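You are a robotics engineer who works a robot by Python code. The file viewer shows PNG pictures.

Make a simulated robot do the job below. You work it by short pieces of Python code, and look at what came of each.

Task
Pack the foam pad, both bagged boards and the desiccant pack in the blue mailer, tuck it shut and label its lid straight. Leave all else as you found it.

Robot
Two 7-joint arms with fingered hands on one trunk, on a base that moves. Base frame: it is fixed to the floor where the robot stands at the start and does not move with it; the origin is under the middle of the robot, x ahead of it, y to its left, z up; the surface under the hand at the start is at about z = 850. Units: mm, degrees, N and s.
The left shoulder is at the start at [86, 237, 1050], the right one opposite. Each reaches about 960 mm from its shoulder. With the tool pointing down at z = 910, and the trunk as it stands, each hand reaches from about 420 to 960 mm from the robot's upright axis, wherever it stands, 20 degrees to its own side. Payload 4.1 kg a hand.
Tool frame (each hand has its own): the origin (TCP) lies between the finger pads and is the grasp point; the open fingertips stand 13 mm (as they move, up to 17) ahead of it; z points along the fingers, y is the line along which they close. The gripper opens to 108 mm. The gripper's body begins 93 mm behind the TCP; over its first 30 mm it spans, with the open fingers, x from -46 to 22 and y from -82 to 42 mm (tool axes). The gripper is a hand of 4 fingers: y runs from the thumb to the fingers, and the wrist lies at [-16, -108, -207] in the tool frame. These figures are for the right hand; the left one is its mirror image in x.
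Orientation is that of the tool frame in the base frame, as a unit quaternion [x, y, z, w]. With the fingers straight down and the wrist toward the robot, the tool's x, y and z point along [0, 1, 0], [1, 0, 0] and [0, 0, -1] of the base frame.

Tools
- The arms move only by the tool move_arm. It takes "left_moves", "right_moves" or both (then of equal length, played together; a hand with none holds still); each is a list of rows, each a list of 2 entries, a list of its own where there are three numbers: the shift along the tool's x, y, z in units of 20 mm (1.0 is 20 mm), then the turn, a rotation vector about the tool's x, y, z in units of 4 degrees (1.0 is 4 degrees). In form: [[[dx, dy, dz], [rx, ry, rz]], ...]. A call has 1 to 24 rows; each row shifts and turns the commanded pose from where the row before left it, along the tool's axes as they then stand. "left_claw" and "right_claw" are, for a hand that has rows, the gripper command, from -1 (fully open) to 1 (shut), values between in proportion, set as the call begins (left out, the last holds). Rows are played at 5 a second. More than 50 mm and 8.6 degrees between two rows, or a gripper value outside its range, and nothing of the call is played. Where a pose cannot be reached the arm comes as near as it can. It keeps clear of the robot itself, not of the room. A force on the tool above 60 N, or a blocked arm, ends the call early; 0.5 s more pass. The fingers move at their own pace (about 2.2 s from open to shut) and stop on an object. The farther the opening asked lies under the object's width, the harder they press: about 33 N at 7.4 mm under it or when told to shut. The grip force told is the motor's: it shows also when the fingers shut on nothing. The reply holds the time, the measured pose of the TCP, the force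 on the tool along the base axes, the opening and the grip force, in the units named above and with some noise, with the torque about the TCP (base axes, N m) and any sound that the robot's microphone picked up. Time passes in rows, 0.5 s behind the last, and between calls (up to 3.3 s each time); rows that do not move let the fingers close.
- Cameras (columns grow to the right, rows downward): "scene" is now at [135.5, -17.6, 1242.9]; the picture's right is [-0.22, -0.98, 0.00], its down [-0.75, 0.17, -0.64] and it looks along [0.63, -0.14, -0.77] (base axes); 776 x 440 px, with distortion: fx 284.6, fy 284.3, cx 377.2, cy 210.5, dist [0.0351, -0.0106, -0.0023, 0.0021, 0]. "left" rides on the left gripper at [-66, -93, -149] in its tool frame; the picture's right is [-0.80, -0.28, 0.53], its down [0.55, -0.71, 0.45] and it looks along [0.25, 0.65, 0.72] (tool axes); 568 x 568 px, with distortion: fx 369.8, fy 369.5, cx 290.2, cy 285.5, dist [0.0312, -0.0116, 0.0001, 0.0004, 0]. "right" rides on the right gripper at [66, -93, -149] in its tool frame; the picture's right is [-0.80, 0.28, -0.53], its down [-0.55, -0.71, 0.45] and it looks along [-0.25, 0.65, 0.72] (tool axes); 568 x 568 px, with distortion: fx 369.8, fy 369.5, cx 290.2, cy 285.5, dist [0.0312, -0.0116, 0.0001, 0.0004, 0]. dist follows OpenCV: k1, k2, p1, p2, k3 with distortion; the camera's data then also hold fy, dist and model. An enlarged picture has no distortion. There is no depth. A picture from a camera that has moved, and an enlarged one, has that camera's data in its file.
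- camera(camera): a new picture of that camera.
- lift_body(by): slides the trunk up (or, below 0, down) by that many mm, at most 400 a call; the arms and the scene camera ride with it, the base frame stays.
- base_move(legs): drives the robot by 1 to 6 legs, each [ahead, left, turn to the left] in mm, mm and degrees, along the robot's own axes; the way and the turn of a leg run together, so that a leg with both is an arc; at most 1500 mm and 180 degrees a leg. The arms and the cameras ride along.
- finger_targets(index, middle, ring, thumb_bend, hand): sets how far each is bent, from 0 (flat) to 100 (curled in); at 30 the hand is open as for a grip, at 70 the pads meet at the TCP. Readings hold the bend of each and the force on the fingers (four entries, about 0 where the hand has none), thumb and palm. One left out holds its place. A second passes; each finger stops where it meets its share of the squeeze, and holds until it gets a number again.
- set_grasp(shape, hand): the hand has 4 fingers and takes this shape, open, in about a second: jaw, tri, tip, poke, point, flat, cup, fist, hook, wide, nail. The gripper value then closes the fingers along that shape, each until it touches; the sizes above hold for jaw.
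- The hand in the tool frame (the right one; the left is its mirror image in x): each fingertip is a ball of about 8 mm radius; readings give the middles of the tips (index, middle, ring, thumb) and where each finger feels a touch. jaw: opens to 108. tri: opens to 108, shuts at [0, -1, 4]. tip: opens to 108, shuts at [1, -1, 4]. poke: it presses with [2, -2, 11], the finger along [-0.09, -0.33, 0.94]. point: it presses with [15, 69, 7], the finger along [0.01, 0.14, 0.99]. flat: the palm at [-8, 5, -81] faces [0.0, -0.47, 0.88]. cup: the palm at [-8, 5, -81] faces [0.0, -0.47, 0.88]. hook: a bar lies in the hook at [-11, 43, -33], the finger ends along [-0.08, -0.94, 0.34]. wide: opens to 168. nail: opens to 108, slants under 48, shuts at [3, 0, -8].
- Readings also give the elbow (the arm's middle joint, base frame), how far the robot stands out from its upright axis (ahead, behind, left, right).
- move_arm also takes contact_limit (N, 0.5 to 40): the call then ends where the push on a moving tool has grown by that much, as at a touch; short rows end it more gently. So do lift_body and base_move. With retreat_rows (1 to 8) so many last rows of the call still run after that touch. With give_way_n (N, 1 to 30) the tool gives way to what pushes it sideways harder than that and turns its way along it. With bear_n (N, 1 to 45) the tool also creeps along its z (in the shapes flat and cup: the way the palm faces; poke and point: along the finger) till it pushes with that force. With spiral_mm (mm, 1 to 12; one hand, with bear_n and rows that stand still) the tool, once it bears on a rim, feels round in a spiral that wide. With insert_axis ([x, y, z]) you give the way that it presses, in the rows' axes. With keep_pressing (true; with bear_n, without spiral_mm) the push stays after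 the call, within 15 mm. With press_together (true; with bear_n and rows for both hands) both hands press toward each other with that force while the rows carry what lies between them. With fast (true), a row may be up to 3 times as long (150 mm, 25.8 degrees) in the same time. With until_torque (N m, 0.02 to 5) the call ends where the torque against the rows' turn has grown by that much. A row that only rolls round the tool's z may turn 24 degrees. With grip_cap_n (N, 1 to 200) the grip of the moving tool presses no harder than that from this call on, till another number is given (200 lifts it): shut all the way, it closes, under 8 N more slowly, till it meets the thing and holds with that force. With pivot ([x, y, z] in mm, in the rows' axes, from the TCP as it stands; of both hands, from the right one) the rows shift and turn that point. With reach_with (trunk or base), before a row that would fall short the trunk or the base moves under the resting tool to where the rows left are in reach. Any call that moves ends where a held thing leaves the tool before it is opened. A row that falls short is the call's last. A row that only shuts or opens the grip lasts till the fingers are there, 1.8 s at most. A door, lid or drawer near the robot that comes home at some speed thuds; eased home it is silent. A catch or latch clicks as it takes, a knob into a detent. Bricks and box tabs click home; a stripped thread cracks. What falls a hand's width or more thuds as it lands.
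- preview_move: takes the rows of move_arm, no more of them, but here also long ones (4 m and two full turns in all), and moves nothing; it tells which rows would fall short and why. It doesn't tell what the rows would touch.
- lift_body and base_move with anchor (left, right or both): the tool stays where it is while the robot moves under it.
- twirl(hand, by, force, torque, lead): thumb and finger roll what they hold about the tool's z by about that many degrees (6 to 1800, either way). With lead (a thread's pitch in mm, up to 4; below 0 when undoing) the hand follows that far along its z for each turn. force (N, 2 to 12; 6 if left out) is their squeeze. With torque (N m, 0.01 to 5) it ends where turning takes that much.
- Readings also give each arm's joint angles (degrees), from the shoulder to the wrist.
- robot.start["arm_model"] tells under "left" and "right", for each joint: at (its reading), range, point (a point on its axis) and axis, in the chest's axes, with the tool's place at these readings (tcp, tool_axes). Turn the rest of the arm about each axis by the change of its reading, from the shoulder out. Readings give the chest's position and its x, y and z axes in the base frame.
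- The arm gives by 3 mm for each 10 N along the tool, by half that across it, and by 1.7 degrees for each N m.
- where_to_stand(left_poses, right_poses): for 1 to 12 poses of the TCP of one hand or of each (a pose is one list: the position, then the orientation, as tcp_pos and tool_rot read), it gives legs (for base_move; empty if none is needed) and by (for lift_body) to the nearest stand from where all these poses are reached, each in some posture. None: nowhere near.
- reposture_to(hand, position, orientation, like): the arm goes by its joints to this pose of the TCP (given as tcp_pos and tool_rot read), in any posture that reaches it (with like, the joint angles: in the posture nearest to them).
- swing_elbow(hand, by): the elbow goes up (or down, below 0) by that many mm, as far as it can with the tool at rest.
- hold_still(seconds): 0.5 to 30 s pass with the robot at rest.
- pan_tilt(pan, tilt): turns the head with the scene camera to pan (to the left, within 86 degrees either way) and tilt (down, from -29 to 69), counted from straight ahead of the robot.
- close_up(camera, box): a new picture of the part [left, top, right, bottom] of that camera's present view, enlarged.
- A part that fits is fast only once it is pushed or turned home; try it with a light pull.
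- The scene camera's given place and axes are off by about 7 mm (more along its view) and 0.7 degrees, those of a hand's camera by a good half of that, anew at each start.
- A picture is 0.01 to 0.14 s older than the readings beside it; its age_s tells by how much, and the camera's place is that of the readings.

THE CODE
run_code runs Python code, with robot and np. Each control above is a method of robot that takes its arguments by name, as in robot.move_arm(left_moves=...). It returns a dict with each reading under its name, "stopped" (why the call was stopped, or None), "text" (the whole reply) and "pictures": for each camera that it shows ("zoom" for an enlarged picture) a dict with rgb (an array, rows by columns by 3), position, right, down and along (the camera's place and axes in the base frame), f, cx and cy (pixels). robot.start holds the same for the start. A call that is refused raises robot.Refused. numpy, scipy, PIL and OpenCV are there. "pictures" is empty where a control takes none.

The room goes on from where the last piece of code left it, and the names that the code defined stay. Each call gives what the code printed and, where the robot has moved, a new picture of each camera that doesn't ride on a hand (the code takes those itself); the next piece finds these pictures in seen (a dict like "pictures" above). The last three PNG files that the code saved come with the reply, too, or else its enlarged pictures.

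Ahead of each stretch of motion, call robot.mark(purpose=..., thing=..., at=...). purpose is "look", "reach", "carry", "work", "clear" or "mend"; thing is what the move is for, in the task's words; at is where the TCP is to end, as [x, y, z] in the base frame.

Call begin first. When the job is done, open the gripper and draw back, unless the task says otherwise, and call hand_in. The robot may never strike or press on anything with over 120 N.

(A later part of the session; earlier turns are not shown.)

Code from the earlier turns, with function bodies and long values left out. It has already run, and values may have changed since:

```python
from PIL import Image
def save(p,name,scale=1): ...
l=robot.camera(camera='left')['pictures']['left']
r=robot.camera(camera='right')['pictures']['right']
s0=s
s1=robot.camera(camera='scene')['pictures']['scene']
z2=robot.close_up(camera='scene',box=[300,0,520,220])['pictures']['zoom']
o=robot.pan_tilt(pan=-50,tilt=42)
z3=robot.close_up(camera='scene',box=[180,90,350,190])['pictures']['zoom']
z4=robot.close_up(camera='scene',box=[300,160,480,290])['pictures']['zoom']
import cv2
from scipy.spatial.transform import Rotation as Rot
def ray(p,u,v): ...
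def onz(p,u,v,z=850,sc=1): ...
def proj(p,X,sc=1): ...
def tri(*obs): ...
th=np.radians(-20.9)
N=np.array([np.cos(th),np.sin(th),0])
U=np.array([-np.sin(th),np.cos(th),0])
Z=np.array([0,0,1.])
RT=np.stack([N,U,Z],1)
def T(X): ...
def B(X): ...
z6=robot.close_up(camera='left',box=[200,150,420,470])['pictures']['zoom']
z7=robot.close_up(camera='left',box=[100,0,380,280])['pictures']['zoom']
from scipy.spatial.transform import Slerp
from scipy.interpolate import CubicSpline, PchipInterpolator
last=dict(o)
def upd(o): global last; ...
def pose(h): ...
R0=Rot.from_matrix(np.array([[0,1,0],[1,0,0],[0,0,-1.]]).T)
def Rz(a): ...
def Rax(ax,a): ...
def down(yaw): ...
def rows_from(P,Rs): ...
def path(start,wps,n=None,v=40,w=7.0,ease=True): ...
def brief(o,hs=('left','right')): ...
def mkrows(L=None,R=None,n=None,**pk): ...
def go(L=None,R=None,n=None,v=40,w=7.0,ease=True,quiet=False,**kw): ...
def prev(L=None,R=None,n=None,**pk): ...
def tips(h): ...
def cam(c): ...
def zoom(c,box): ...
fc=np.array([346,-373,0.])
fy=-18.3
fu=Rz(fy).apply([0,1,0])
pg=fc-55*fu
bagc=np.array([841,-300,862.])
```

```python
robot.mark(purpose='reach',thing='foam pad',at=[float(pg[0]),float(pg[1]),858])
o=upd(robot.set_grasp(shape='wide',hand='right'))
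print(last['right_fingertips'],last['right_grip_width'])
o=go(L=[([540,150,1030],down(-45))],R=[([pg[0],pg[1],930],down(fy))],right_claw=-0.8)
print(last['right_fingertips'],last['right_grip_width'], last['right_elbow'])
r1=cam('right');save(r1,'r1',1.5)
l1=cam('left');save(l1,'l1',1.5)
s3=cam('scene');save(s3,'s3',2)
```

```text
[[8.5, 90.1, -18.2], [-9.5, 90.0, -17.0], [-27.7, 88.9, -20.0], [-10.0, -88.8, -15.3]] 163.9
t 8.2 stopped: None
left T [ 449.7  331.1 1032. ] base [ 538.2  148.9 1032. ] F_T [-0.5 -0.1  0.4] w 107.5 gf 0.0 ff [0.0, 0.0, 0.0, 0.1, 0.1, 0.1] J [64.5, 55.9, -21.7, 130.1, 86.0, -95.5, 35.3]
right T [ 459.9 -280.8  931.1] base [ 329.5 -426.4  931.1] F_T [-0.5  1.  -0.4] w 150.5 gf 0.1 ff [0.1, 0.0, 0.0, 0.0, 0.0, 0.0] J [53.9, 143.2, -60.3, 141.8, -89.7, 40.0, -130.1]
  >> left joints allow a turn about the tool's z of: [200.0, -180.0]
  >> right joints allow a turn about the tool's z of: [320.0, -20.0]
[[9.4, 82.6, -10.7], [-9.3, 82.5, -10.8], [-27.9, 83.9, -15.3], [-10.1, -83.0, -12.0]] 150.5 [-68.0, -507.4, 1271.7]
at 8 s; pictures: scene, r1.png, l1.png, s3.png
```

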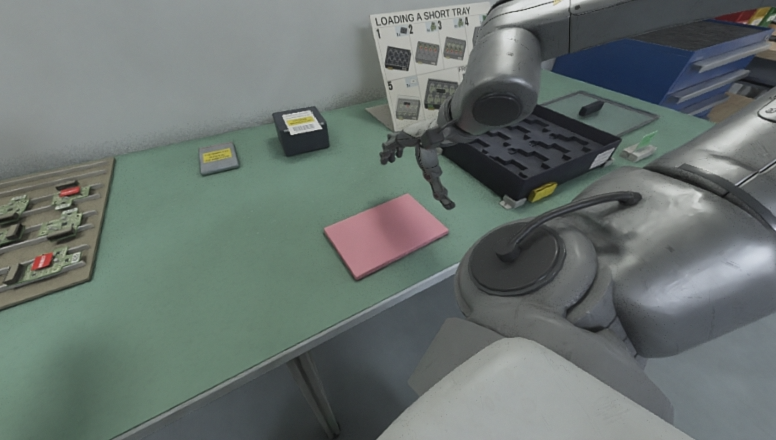

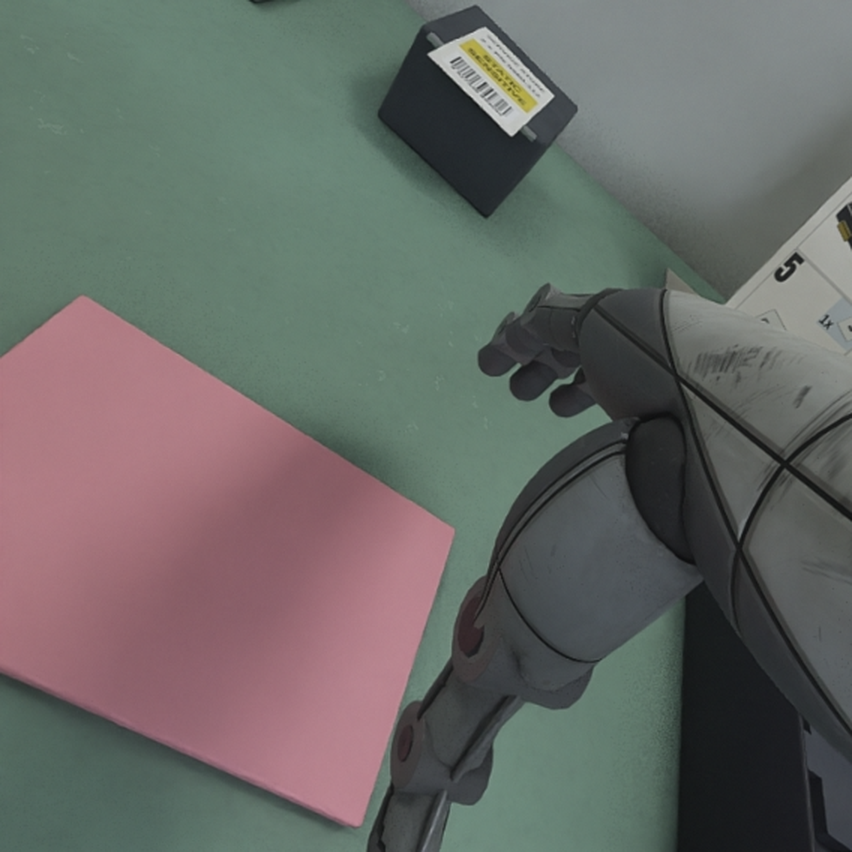

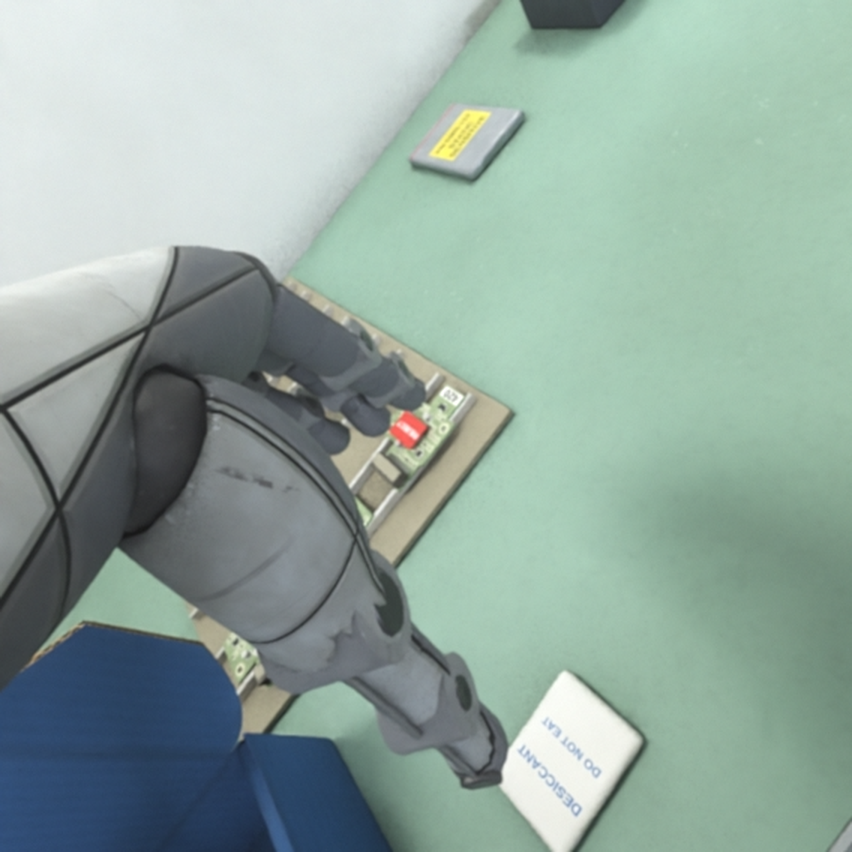

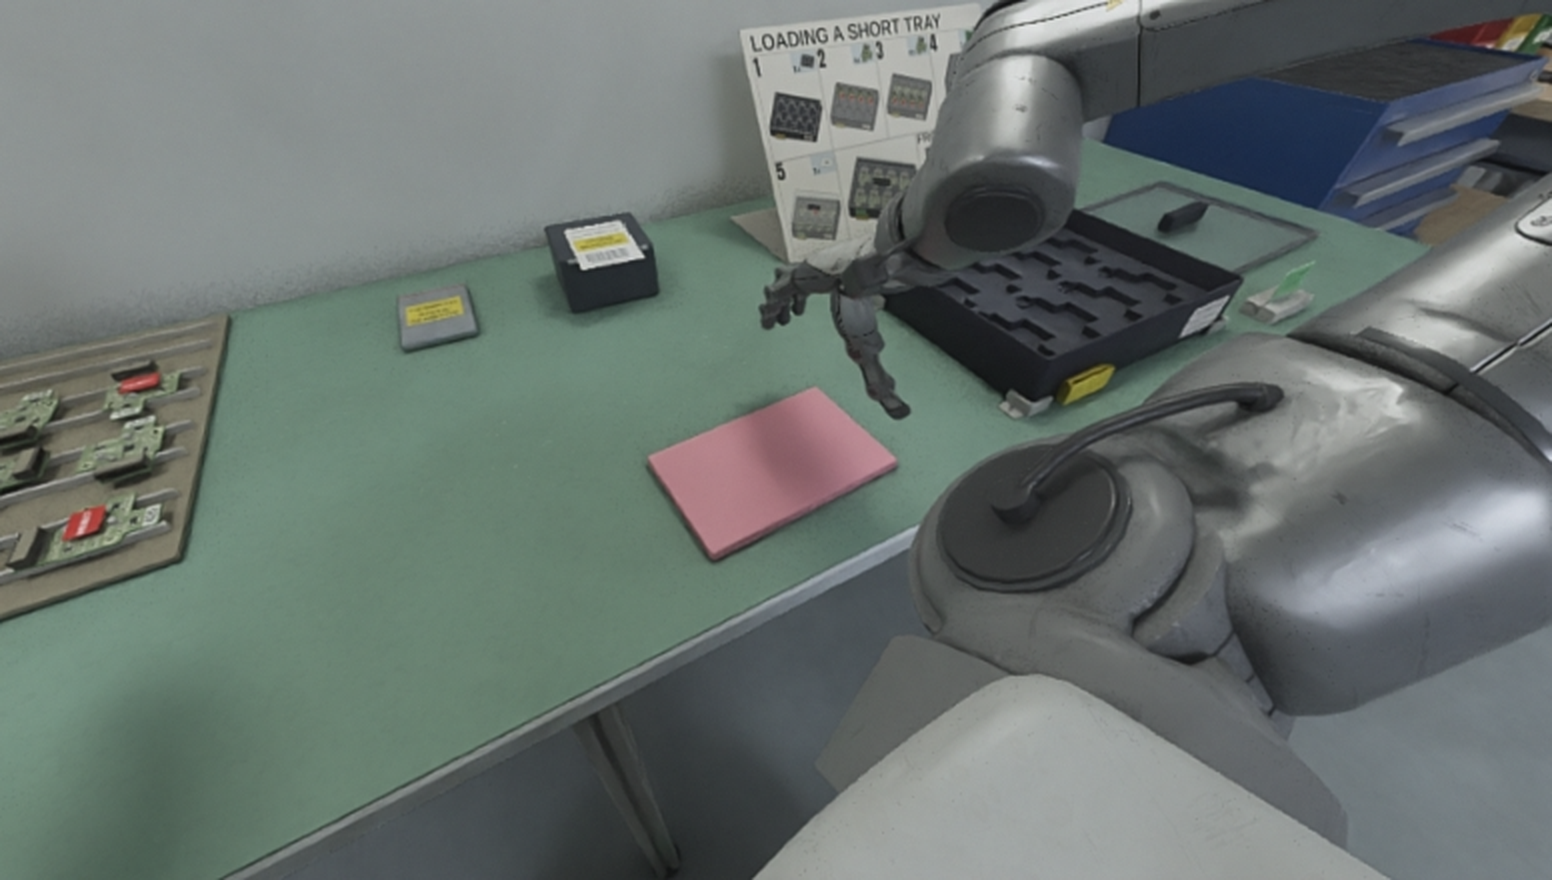

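```python
print('r1 foam', [T(onz(r1,*q,z=860,sc=1.5)) for q in [(83,295),(455,531),(361,824)]])
print('s3 foam', [T(onz(s3,*q,z=860,sc=2)) for q in [(648,459),(817,388),(897,461),(714,553)]])
for a,b in [((83,295),(648,459)),((455,531),(817,388)),((361,824),(897,461))]:
    X,e=tri((r1,*a,1.5),(s3,*b,2)); print(T(X),e)
X,e=tri((r1,486,217,1.5),(z3,1011,376,1.5));print('disp',T(X),e)
X,e=tri((r1,378,118,1.5),(z3,722,436,1.5),(r,631,745,1.5),(l1,532,28,1.5));print('disp',T(X),e)
X,e=tri((l1,514,412,1.5),(s3,181,560,2));print('rack',T(X),e)
X,e=tri((l1,472,180,1.5),(z3,172,566,1.5),(r,445,510,1.5));print('bag',T(X),e)
print('tips in r1',proj(r1,tips('right'),1.5)); print('tips in s3',proj(s3,tips('right'),2))
print('tips in l1',proj(l1,tips('left'),1.5))
```

```text
r1 foam [array([ 507.2, -122.7,  860. ]), array([ 516. , -318.1,  860. ]), array([ 390.4, -323.5,  860. ])]
s3 foam [array([ 512.8, -122. ,  860. ]), array([ 525.2, -325.5,  860. ]), array([ 394.5, -330.2,  860. ]), array([ 385. , -130.3,  860. ])]
[ 508.6 -122.1  861.5] [2.1, 2.1]
[ 498.6 -306.2  885.9] [0.6, 0.6]
[ 388.5 -320.8  869.6] [1.8, 1.8]
disp [ 802.4 -251.2  852. ] [5.0, 5.0]
disp [ 836.5 -129.3  852.5] [19.0, 10.2, 23.9, 49.2]
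rack [595.3 249.8 853.4] [0.4, 0.4]
bag [814.6  64.7 860.2] [3.1, 1.7, 3.3]
tips in r1 [[487.4 351.2]
 [522.1 377.2]
 [563.  394.6]
 [395.5 859.1]]
tips in s3 [[764.7 332.4]
 [780.4 327. ]
 [795.1 317.3]
 [894.  418.3]]
tips in l1 [[416.1 400. ]
 [377.7 423.9]
 [339.1 443.3]
 [484.8 743. ]]
at 8 s; pictures: none, as the robot has not moved
```

```python
pg=B([455.5,-277,0])
go(R=[([pg[0],pg[1],872],down(fy))],v=25)
r2=cam('right');save(r2,'r2',1.5)
print('r2 foam', [T(onz(r2,*q,z=860,sc=1.5)) for q in [(83,295)]])
```

```text
t 9.4 stopped: None
right T [ 457.  -278.3  896.6] base [ 327.7 -423.   896.6] F_T [ 0.2  0.3 -1. ] w 150.5 gf 0.0 ff [0.1, 0.0, 0.0, 0.1, 0.0, 0.0] J [28.6, 147.0, -47.7, 144.0, -102.5, 24.9, -111.8]
  >> right hand out of reach, approached as far as the arm can: row 3 (row 3: joint 2, 4 at its end (1 is at the shoulder); short by 15.0 mm and 1.0 degrees)
  >> right joints allow a turn about the tool's z of: [0.0, 0.0]
r2 foam [array([ 479.8, -134.4,  860. ])]
at 9 s; pictures: scene, r2.png
```

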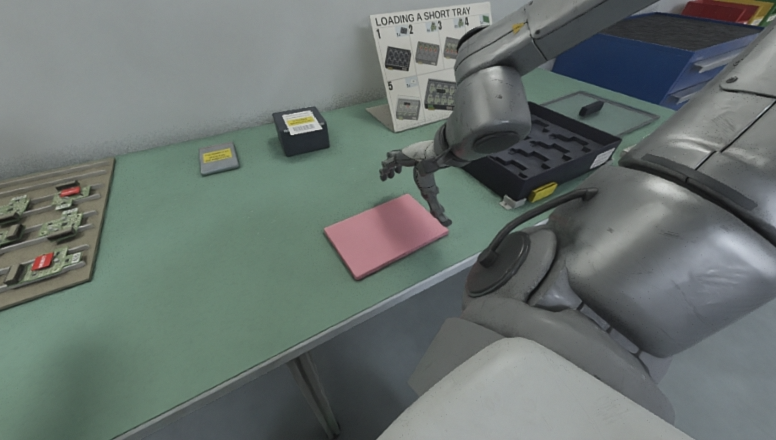

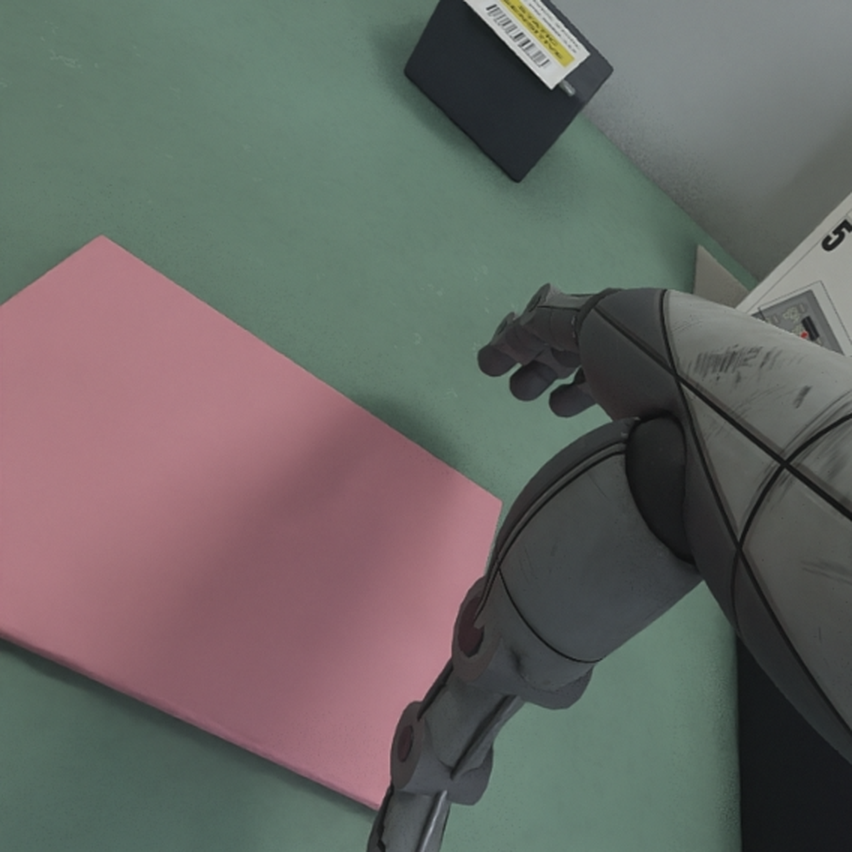

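```python
print(last['right_tool_rot'], (pose('right')[1]*down(fy).inv()).as_rotvec(degrees=True), last['right_elbow'], last['chest position'])
prev(R=[([pg[0],pg[1],848],down(fy))],v=15)
print(robot.where_to_stand(right_poses=[[pg[0],pg[1],848]+list(down(fy).as_quat())])['text'])
print('r2 foam', [T(onz(r2,*q,z=860,sc=1.5)) for q in [(102,236),(501,503),(0,632),(370,808)]])
for a,b in [((83,295),(102,236)),((455,531),(501,503))]:
    X,e=tri((r1,*a,1.5),(r2,*b,1.5)); print(T(X),e)
# offline arm model
AM=robot.start['arm_model']
def chest():
    return np.array(last['chest position'],float), np.array(last['chest axes'],float).T
def fk(h,q):
    m=AM[h]; R=np.eye(3); t=np.zeros(3); pts=[]
    for i in range(7):
        a=np.array(m['axis'][i]);p=np.array(m['point'][i])
        pts.append(R@p+t)
        Ri=Rot.from_rotvec(a/np.linalg.norm(a)*np.radians(q[i]-m['at'][i])).as_matrix()
        t=R@(p-Ri@p)+t; R=R@Ri
    return R@np.array(m['tcp'])+t, R@np.array(m['tool_axes']).T, np.array(pts)
cp,cR=chest()
for h in ('left','right'):
    p,R,pts=fk(h,last[h+'_joint angles']); print(cp+cR@p, pose(h)[0], cp+cR@pts[3], cp+cR@pts[5])
```

```text
[0.81, 0.586, -0.003, -0.003] [0.1 0.5 0.1] [-7.2, -470.5, 1336.8] [4.4, -1.8, 1044.5]
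5 rows: right hand would fall short: row 2, 3, 4 (row 2: joint 2, 4 at its end (1 is at the shoulder); short by 7.0 mm and 1.0 degrees; another posture of the arm reaches the last pose; with reach_with the robot looks for a place from which the rows are in reach)
right fingertips at the last pose, as now bent (base frame): [[407.0, -439.0, 858.0], [401.0, -457.0, 858.0], [396.0, -474.0, 862.0], [243.0, -404.0, 859.0]]
legs: []
by: 100.0
r2 foam [array([ 506.1, -121.3,  860. ]), array([ 515.6, -316.7,  860. ]), array([ 382., -190.,  860.]), array([ 386.1, -305.6,  860. ])]
[ 509.6 -120.   855.8] [0.9, 0.9]
[ 520.8 -320.6  853.5] [0.5, 0.5]
[ 535.1  148.  1035.1] [ 537.   148.8 1031. ] [ 378.   485.1 1025.3] [ 469.5  234.5 1242.5]
[ 324.3 -423.8  899.1] [ 327.7 -423.   896.6] [ -10.2 -474.4 1338.4] [ 217.3 -405.8 1106.5]
at 9 s; pictures: scene
```

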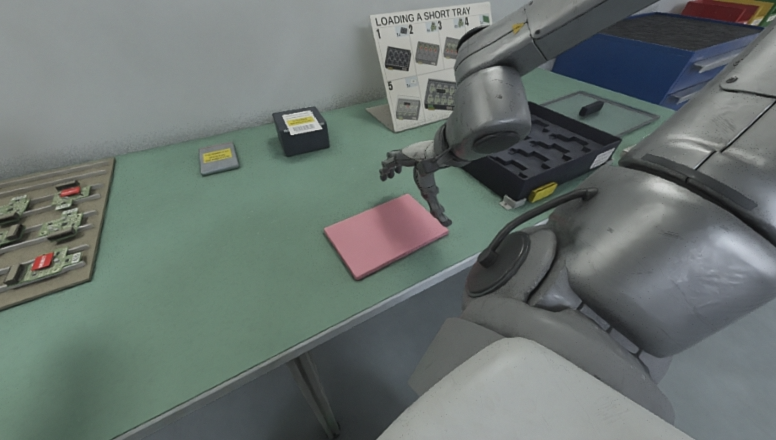

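```python
o=upd(robot.lift_body(by=-58,contact_limit=3)); brief(o)
print(tips('right'), last['chest position'])
r3=cam('right');save(r3,'r3',1.5)
z=zoom('scene',[330,140,490,290]);save(z,'z',1.5)
```

```text
t 12.9 stopped: the force on the tool changed by as much as was asked; the commanded pose is now the measured one
left T [448.5 332.4 982.1] base [537.6 150.5 982.1] F_T [-0.7 -0.9 -0.3] w 107.5 gf 0.1 ff [0.0, 0.0, 0.0, 0.0, 0.0, 0.1] J [64.2, 55.7, -21.5, 130.2, 85.8, -95.8, 35.4]
right T [ 455.  -278.4  848.9] base [ 325.7 -422.4  848.9] F_T [-0.5  0.9  1.2] w 151.7 gf 0.0 ff [0.0, 0.1, 0.0, 0.1, 1.3, 0.0] J [28.1, 147.1, -47.4, 143.8, -102.0, 24.7, -112.0]
  >> stopped: the force on the tool changed by as much as was asked; the commanded pose is now the measured one
[[ 407.2 -439.3  858.8]
 [ 401.2 -457.1  858.9]
 [ 396.8 -475.2  863.4]
 [ 242.9 -404.9  862. ]] [1.9, -0.7, 997.5]
at 13 s; pictures: scene, r3.png, z.png
```

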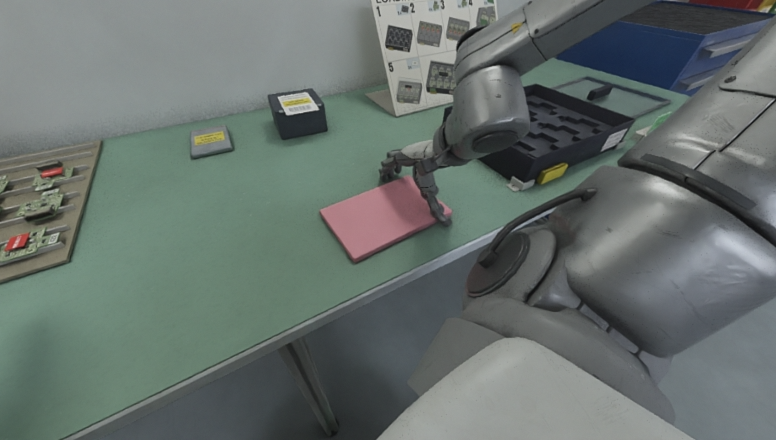

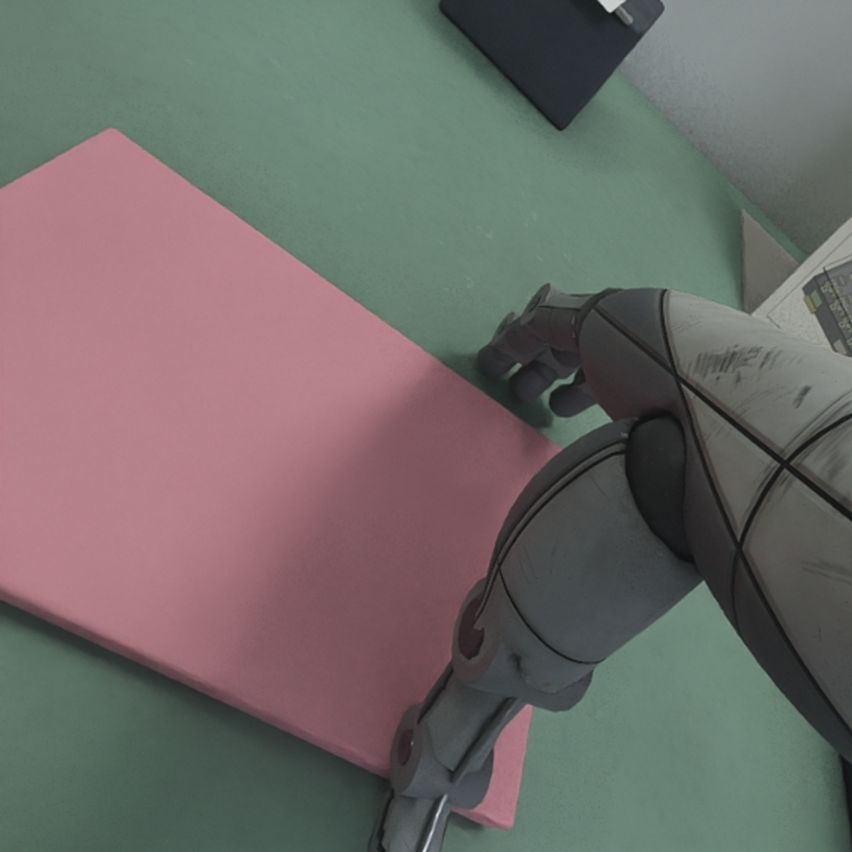

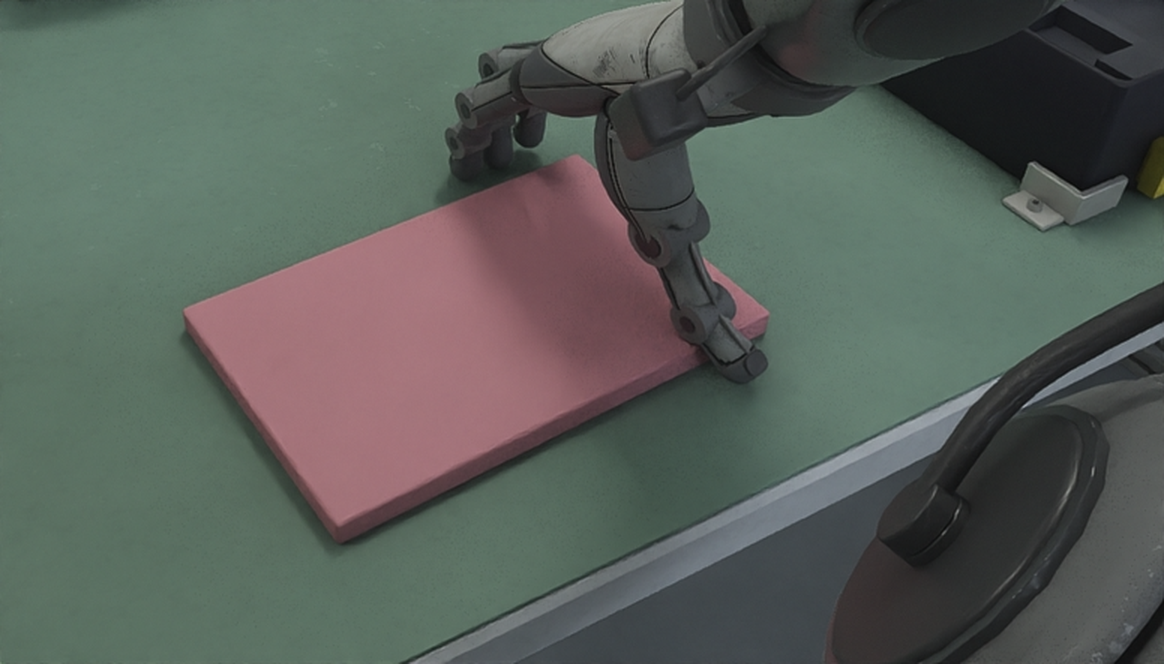

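```python
p,R=pose('right')
for nm,a,b in [('thumb dip',(690,323),(405,745)),('thumb mid',(648,245),(470,628)),('idx dip',(454,143),(503,333)),('idx pip',(466,107),(538,298))]:
    X,e=tri((z,*a,1.5),(r3,*b,1.5)); print(nm,R.inv().apply(X-p),e)
print('foam in tool', [R.inv().apply(onz(r3,*q,z=860,sc=1.5)-p) for q in [(111,127),(555,447),(0,586),(380,760),(515,812)]])
for a,b in [((83,295),(111,127))]:
    X,e=tri((r1,*a,1.5),(r3,*b,1.5),(r2,102,236,1.5)); print(T(X),e)
print(last['right_fingertips'],last['right_bend'])
print([k for k in last if 'touch' in k]); print(o['text'])
za=zoom('right',[200,420,400,568]);save(za,'za',1.5)
zb=zoom('scene',[410,180,480,240]);save(zb,'zb',1.2)
```

```text
thumb dip [  6.  -67.1 -36.3] [2.6, 2.6]
thumb mid [ 20.6 -55.6 -72.7] [1.6, 1.6]
idx dip [ 11.3  85.2 -27.6] [4.3, 4.3]
idx pip [ 15.8  70.3 -57. ] [3.8, 3.8]
foam in tool [array([155.9,  59.2, -11.7]), array([-31. ,  60.6, -11.7]), array([ 91. , -66.8, -10.4]), array([  0.6, -65.4, -10.4]), array([-41.2, -62.4, -10.5])]
[ 504.7 -122.7  862.5] [1.4, 1.0, 0.5]
[[9.4, 82.6, -10.7], [-9.3, 82.5, -10.8], [-27.9, 83.9, -15.3], [-9.3, -84.2, -12.3]] [18.0, 19.0, 16.0, 0.0]
['right_touch']
clock: 12.9
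left_tcp_pos: [537.6, 150.5, 982.1]
left_tool_rot: [0.923, 0.384, 0.0, -0.003]
left_ft_force: [-1.0, -0.6, -0.3]
left_torque: [0.03, 0.02, -0.02]
left_grip_width: 107.5
left_finger_force: 0.1
left_shape: jaw
left_bend: [30.0, 30.0, 30.0, 30.0]
left_finger forces: [0.0, 0.0, 0.0, 0.0, 0.0, 0.1]
left_fingertips: [[-9.3, 61.5, 4.5], [9.9, 62.3, 3.7], [27.5, 62.0, -0.4], [6.6, -61.1, 1.8]]
left_joint angles: [64.2, 55.7, -21.5, 130.2, 85.8, -95.8, 35.4]
left_elbow: [379.8, 485.3, 977.0]
right_tcp_pos: [325.7, -422.4, 848.9]
right_tool_rot: [0.81, 0.586, -0.003, -0.004]
right_ft_force: [-0.2, 1.0, 1.2]
right_torque: [0.04, 0.08, -0.02]
right_grip_width: 151.7
right_finger_force: 0.0
right_shape: wide
right_bend: [18.0, 19.0, 16.0, 0.0]
right_finger forces: [0.0, 0.1, 0.0, 0.1, 1.3, 0.0]
right_fingertips: [[9.4, 82.6, -10.7], [-9.3, 82.5, -10.8], [-27.9, 83.9, -15.3], [-9.3, -84.2, -12.3]]
right_touch: [-, -, -, [-8.8, -69.2, -12.7]]
right_joint angles: [28.1, 147.1, -47.4, 143.8, -102.0, 24.7, -112.0]
right_elbow: [-10.3, -470.5, 1290.8]
trunk travel left (down, up): [-503.0, 437.0]
robot x, y, heading: [4.2, -3.0, 0.0]
stands out: [617.0, 289.0, 567.0, 553.0]
chest position: [1.9, -0.7, 997.5]
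chest axes: [[1.0, 0.0, -0.0026], [0.0, 1.0, 0.0007], [0.0026, -0.0007, 1.0]]
head pan, tilt: [-50.0, 42.0]
stopped: the force on the tool changed by as much as was asked; the commanded pose is now the measured one
at 13 s; pictures: za.png, zb.png
```

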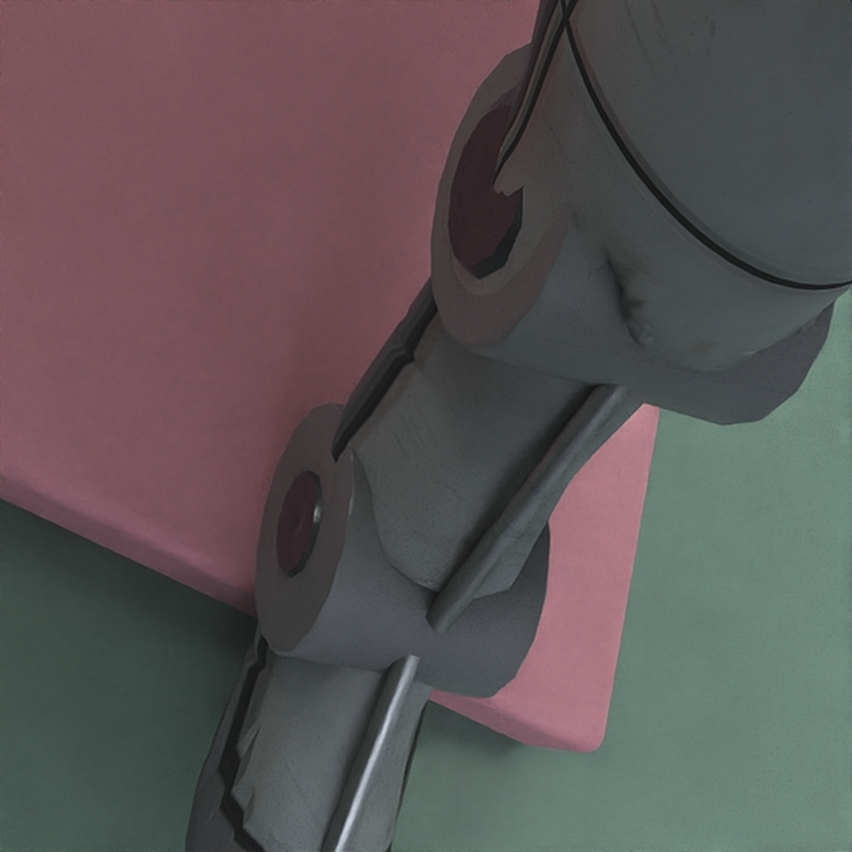

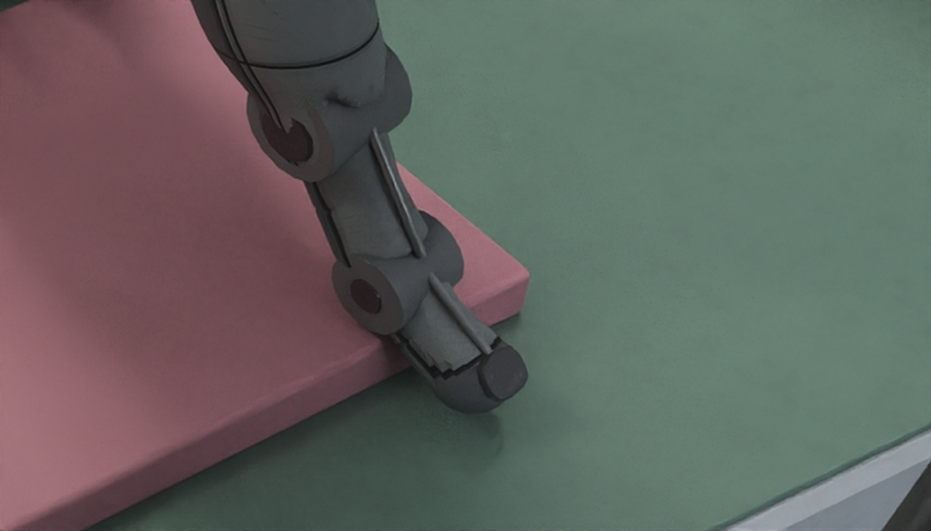

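```python
def toolcam(pic,p,R):
    q=dict(pic); q['position']=R.inv().apply(pic['position']-p)
    for k in ('right','down','along'): q[k]=R.inv().apply(pic[k])
    return q
def onplane(p,u,v,pt,nrm,sc=1):
    o_,d=ray(p,(u+.5)/sc-.5,(v+.5)/sc-.5); nrm=np.array(nrm,float); return o_+d*((np.array(pt)-o_)@nrm)/(d@nrm)
rc=toolcam(r3,*pose('right'))
print(rc['position'],rc['along'])
for x in (2,6):
    print(x,'wide dip',onplane(rc,405-7,745-6,[x,0,0],[1,0,0],1.5),'jaw dip',onplane(rc,406-7,703-6,[x+2,0,0],[1,0,0],1.5))
for x in (8,12):
    print(x,'wide mid',onplane(rc,470-7,628-6,[x,0,0],[1,0,0],1.5),'jaw mid',onplane(rc,469-7,620-6,[x,0,0],[1,0,0],1.5))
im=Image.new('RGB',(1200,700))
im.paste(Image.fromarray(r['rgb']).crop((200,330,400,568)).resize((588,700),Image.LANCZOS),(0,0))
im.paste(Image.fromarray(r3['rgb']).crop((200,330,400,568)).resize((588,700),Image.LANCZOS),(600,0))
im.save('cmp.png')
```

```text
[  67.5  -92.6 -149.9] [-0.3  0.6  0.7]
2 wide dip [  2.  -61.7 -19.3] jaw dip [  4.  -52.8 -17.1]
6 wide dip [  6.  -63.6 -27.2] jaw dip [  8.  -55.3 -25.5]
8 wide mid [  8.  -41.1 -45.2] jaw mid [  8.  -38.9 -43.8]
12 wide mid [ 12.  -44.6 -52.2] jaw mid [ 12.  -42.5 -50.9]
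at 13 s; pictures: cmp.png
```

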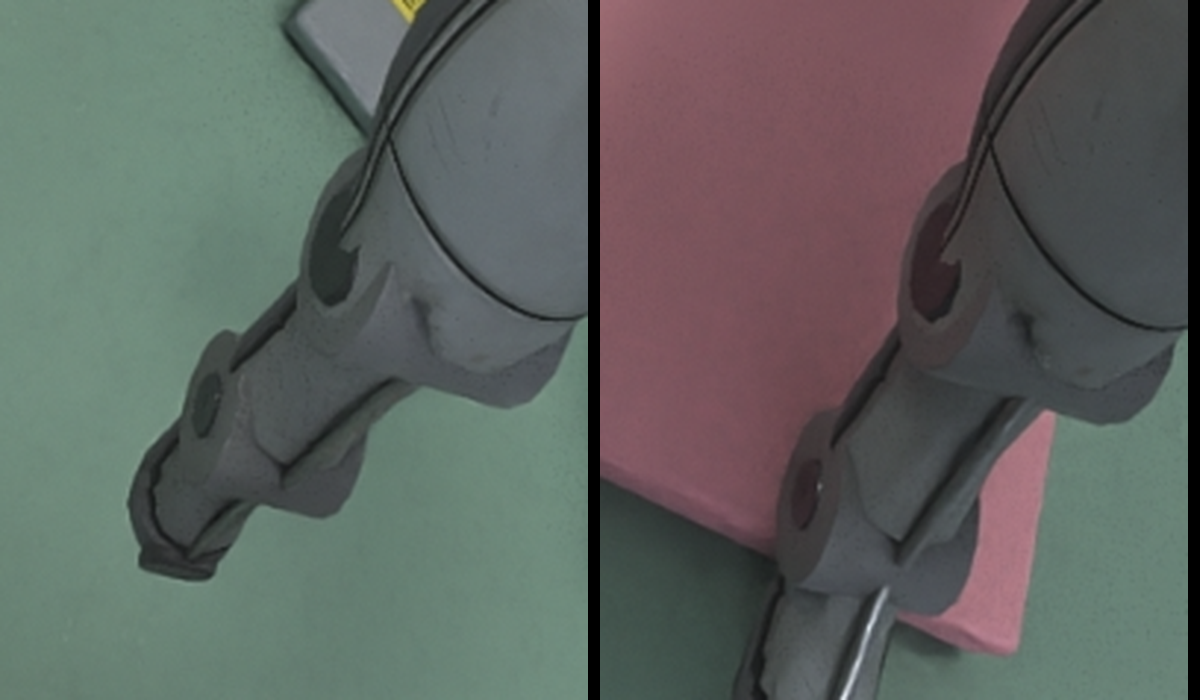

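```python
def about(pz,pt,Rw):
    p,R=pz; return pt+Rw.apply(p-pt), Rw*R
p,R=pose('right')
piv=p+R.apply([0,83,-11])
xw=R.apply([1,0,0]); yw=R.apply([0,1,0]); yw[2]=0
p2,R2=about((p,R),piv,Rax(xw,6.0))
print('thumb z after',(p2+R2.apply([-9,-84,-12])), 'bent',(p2+R2.apply([-8,-65,1])))
p2=p2-8*yw+[0,0,0.5]
o=go(R=[(p2,R2)],n=3,ease=False,grip_cap_n=14)
print(tips('right'))
```

```text
thumb z after [ 244.4 -405.1  879.2] bent [ 261.2 -409.6  864.1]
t 13.9 stopped: None
right T [ 447.8 -277.9  858.7] base [ 319.2 -419.4  858.7] F_T [-0.6 -0.7  0.1] w 150.5 gf 0.0 ff [0.0, 0.0, 0.0, 0.0, 0.0, 0.1] J [32.5, 146.2, -51.1, 140.9, -85.0, 29.5, -130.6]
  >> right joints allow a turn about the tool's z of: [320.0, -20.0]
[[ 401.2 -436.8  860.2]
 [ 395.2 -454.5  860.3]
 [ 391.1 -472.8  864.6]
 [ 238.4 -403.2  878.5]]
at 14 s; pictures: scene
```

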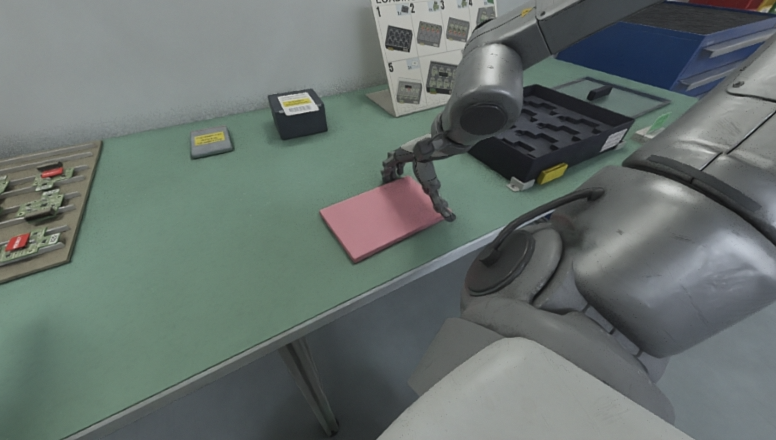

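```python
o=upd(robot.finger_targets(hand='right',thumb_bend=20)); brief(o,['right'])
print(last['right_fingertips'],last['right_bend'],o.get('right_touch'));print(tips('right'))
zb=zoom('scene',[370,150,490,250]);save(zb,'zb',1.5)
r4=cam('right');save(r4,'r4',1.5)
```

```text
t 14.9 stopped: None
right T [ 447.8 -277.6  858.5] base [ 319.3 -419.1  858.5] F_T [-0.  -0.2 -0.2] w 139.7 gf 0.1 ff [0.1, 0.1, 0.1, 0.0, 0.0, 0.0] J [32.5, 146.2, -51.1, 140.9, -85.1, 29.4, -130.5]
[[9.4, 82.6, -10.7], [-9.3, 82.5, -10.8], [-27.9, 83.9, -15.3], [-9.4, -70.1, -2.1]] [18.0, 19.0, 16.0, 25.0] None
[[ 401.3 -436.5  860. ]
 [ 395.3 -454.2  860.1]
 [ 391.2 -472.5  864.4]
 [ 250.4 -406.1  868.3]]
at 15 s; pictures: scene, zb.png, r4.png
```

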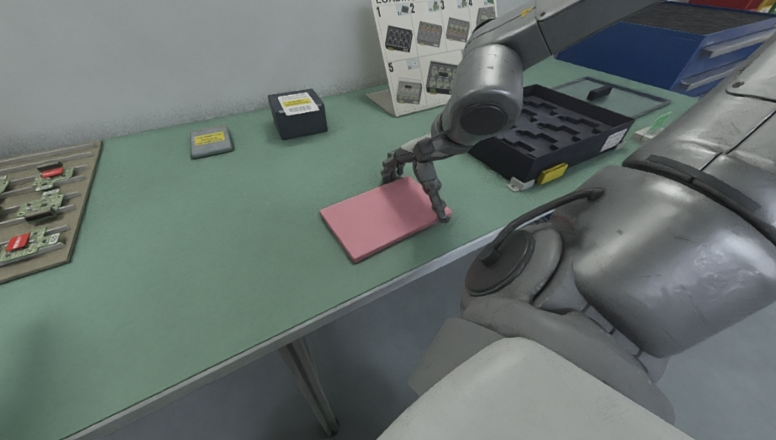

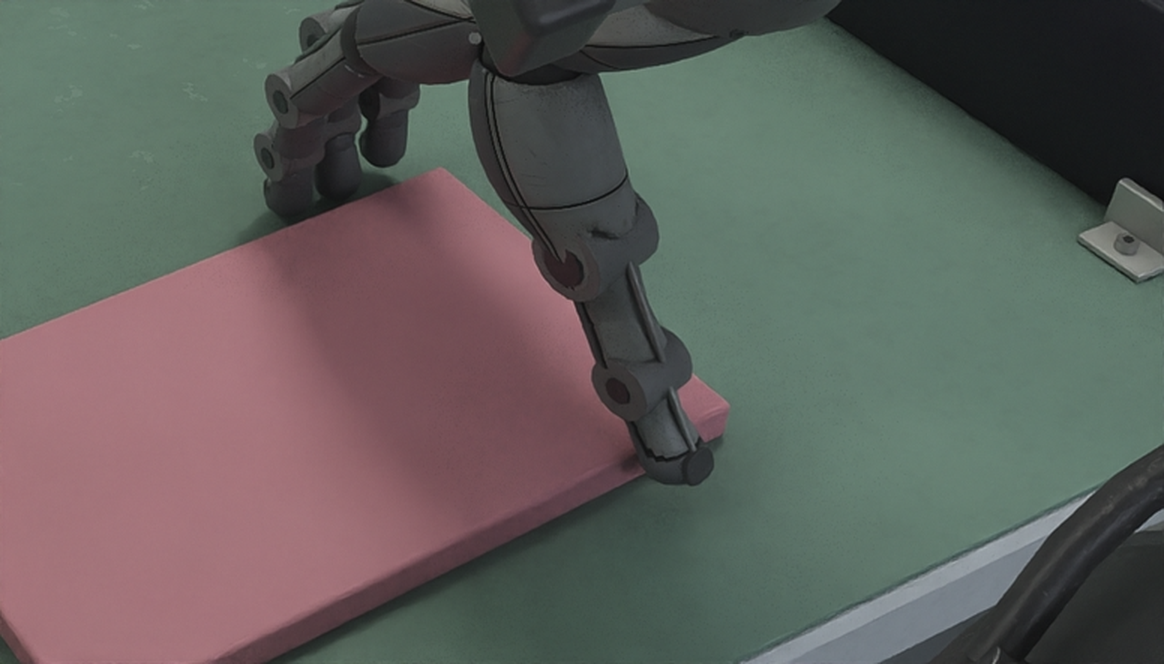

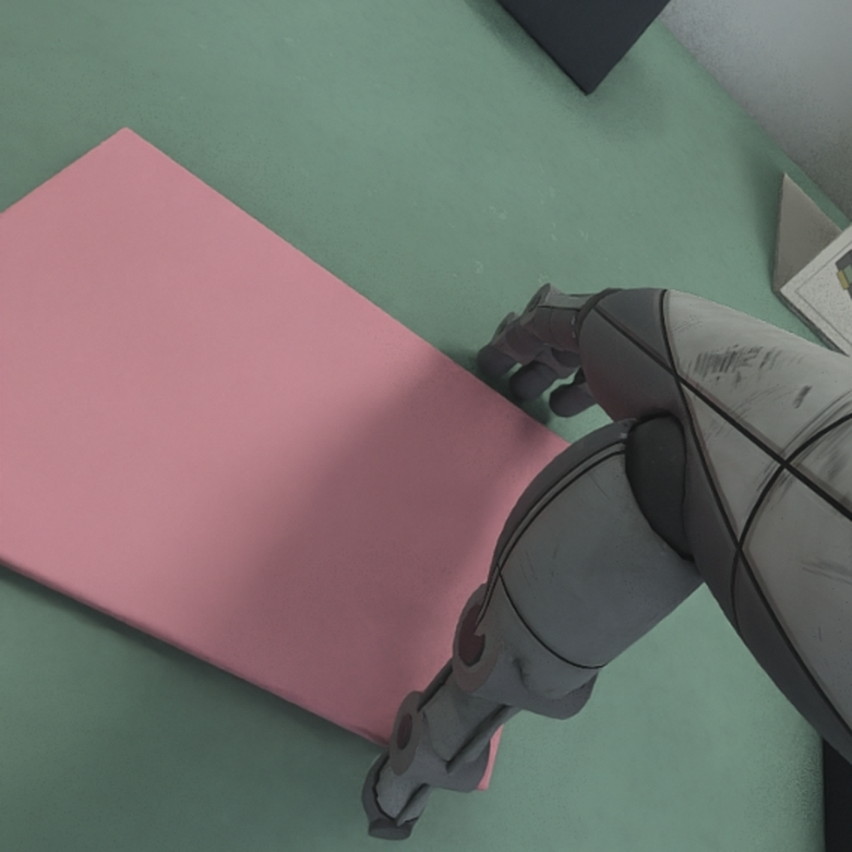

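```python
p,R=pose('right')
piv=p+R.apply([0,83,-11])
p2,R2=about((p,R),piv,Rax(R.apply([1,0,0]),-2.3))
p2=p2-6*yw+[0,0,-1.0]
o=go(R=[(p2,R2)],n=2,ease=False,grip_cap_n=14)
print(tips('right'))
o=upd(robot.finger_targets(hand='right',thumb_bend=40)); brief(o,['right'])
print(last['right_fingertips'],last['right_bend'],o.get('right_touch'));print(tips('right'))
zb=zoom('scene',[370,150,490,250]);save(zb,'zb',1.5)
r4=cam('right');save(r4,'r4',1.5)
```

```text
t 15.7 stopped: None
right T [ 440.7 -278.8  853.6] base [ 312.2 -417.7  853.6] F_T [ 1.2 -0.1  0.5] w 139.3 gf 0.3 ff [0.1, 0.5, 0.1, 0.0, 0.0, 0.0] J [36.6, 145.8, -53.4, 143.4, -90.9, 30.6, -125.4]
  >> right joints allow a turn about the tool's z of: [0.0, 0.0]
[[ 394.1 -434.9  858. ]
 [ 389.8 -454.   858. ]
 [ 383.9 -470.9  862.5]
 [ 243.  -404.8  860.1]]
t 16.9 stopped: None
right T [ 440.9 -279.1  853.7] base [ 312.3 -418.   853.7] F_T [-0.9  0.1 -0.4] w 136.5 gf 0.2 ff [0.0, 0.5, 0.0, 0.0, 0.1, 0.1] J [36.6, 145.8, -53.3, 143.3, -90.9, 30.7, -125.4]
[[9.4, 82.6, -10.7], [-8.8, 84.5, -11.4], [-27.9, 83.9, -15.3], [-8.0, -66.9, -0.7]] [18.0, 19.0, 16.0, 1.0] [None, [-12.7, 87.0, -3.1], None, None]
[[ 394.2 -435.4  857.9]
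 [ 390.3 -453.3  858.5]
 [ 383.9 -471.3  862.6]
 [ 246.6 -404.4  859.6]]
at 17 s; pictures: scene, zb.png, r4.png
```

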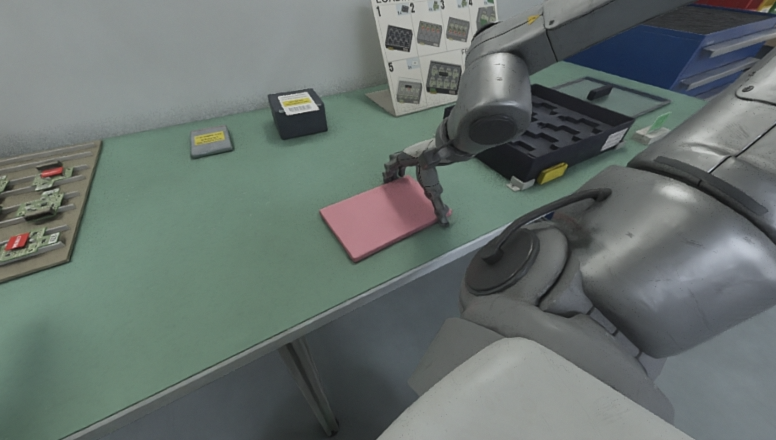

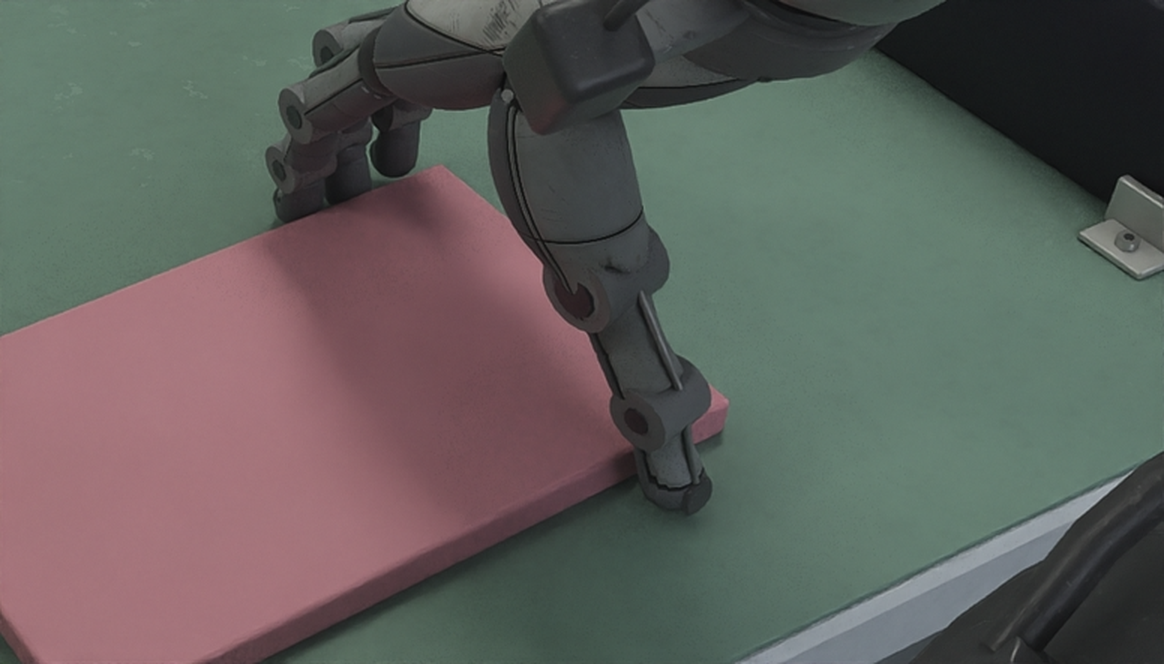

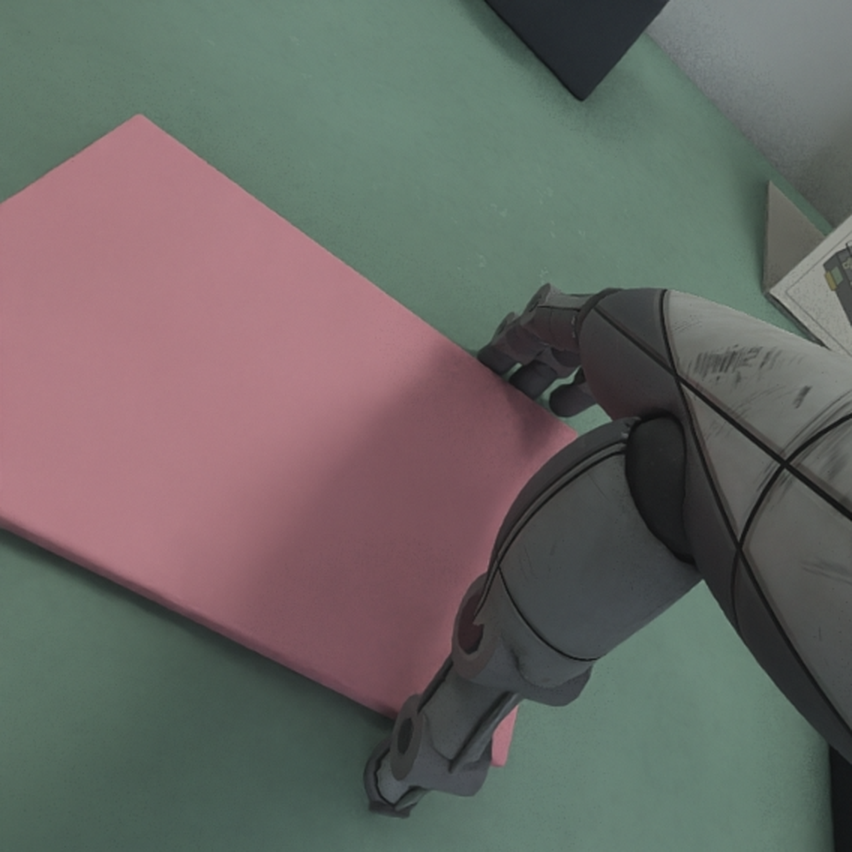

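```python
print(o['text'][-900:])
oo=robot.camera(camera='right'); print([k for k in oo])
o=upd(robot.finger_targets(hand='right',index=35,middle=35,thumb_bend=45)); brief(o,['right'])
print(last['right_fingertips'],last['right_bend'],o.get('right_touch'));print(tips('right'))
zb=zoom('scene',[370,150,490,250]);save(zb,'zb',1.5)
r4=cam('right');save(r4,'r4',1.5)
```

```text
]
left_elbow: [379.8, 485.3, 977.0]
right_tcp_pos: [312.3, -418.0, 853.7]
right_tool_rot: [0.811, 0.584, -0.025, -0.03]
right_ft_force: [-0.8, 0.4, -0.4]
right_mean force: [-0.15, 0.2, 0.64]
right_torque: [-0.03, 0.0, 0.0]
right_grip_width: 136.5
right_finger_force: 0.2
right_shape: fingers
right_bend: [18.0, 19.0, 16.0, 1.0]
right_finger forces: [0.0, 0.5, 0.0, 0.0, 0.1, 0.1]
right_fingertips: [[9.4, 82.6, -10.7], [-8.8, 84.5, -11.4], [-27.9, 83.9, -15.3], [-8.0, -66.9, -0.7]]
right_touch: [-, [-12.7, 87.0, -3.1], -, -]
right_joint angles: [36.6, 145.8, -53.3, 143.3, -90.9, 30.7, -125.4]
right_elbow: [-32.8, -483.2, 1268.1]
trunk travel left (down, up): [-503.0, 437.0]
robot x, y, heading: [4.2, -3.0, 0.0]
stands out: [617.0, 289.0, 567.0, 565.0]
chest position: [0.7, -1.8, 994.8]
chest axes: [[1.0, 0.0, -0.0024], [0.0, 1.0, 0.0004], [0.0024, -0.0004, 1.0]]
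head pan, tilt: [-50.0, 42.0]
['stopped', 'text', 'taken', 'pictures']
t 18.2 stopped: None
right T [ 442.8 -277.8  855.9] base [ 314.6 -417.5  855.9] F_T [ 1.4 -0.   5.6] w 133.3 gf 2.8 ff [3.1, 2.6, 0.0, 0.0, 0.3, 0.1] J [36.9, 146.2, -53.3, 143.7, -92.2, 30.2, -124.4]
[[10.3, 77.4, -4.8], [-10.3, 82.0, -6.4], [-27.9, 83.9, -15.3], [-8.0, -70.2, -1.9]] [21.0, 20.0, 16.0, 2.0] [[9.5, 76.3, -1.0], [-10.5, 85.9, 1.3], None, None]
[[ 391.5 -432.   856.3]
 [ 389.5 -453.   857.7]
 [ 386.3 -470.4  866.5]
 [ 245.6 -403.2  861.8]]
at 18 s; pictures: scene, zb.png, r4.png
```

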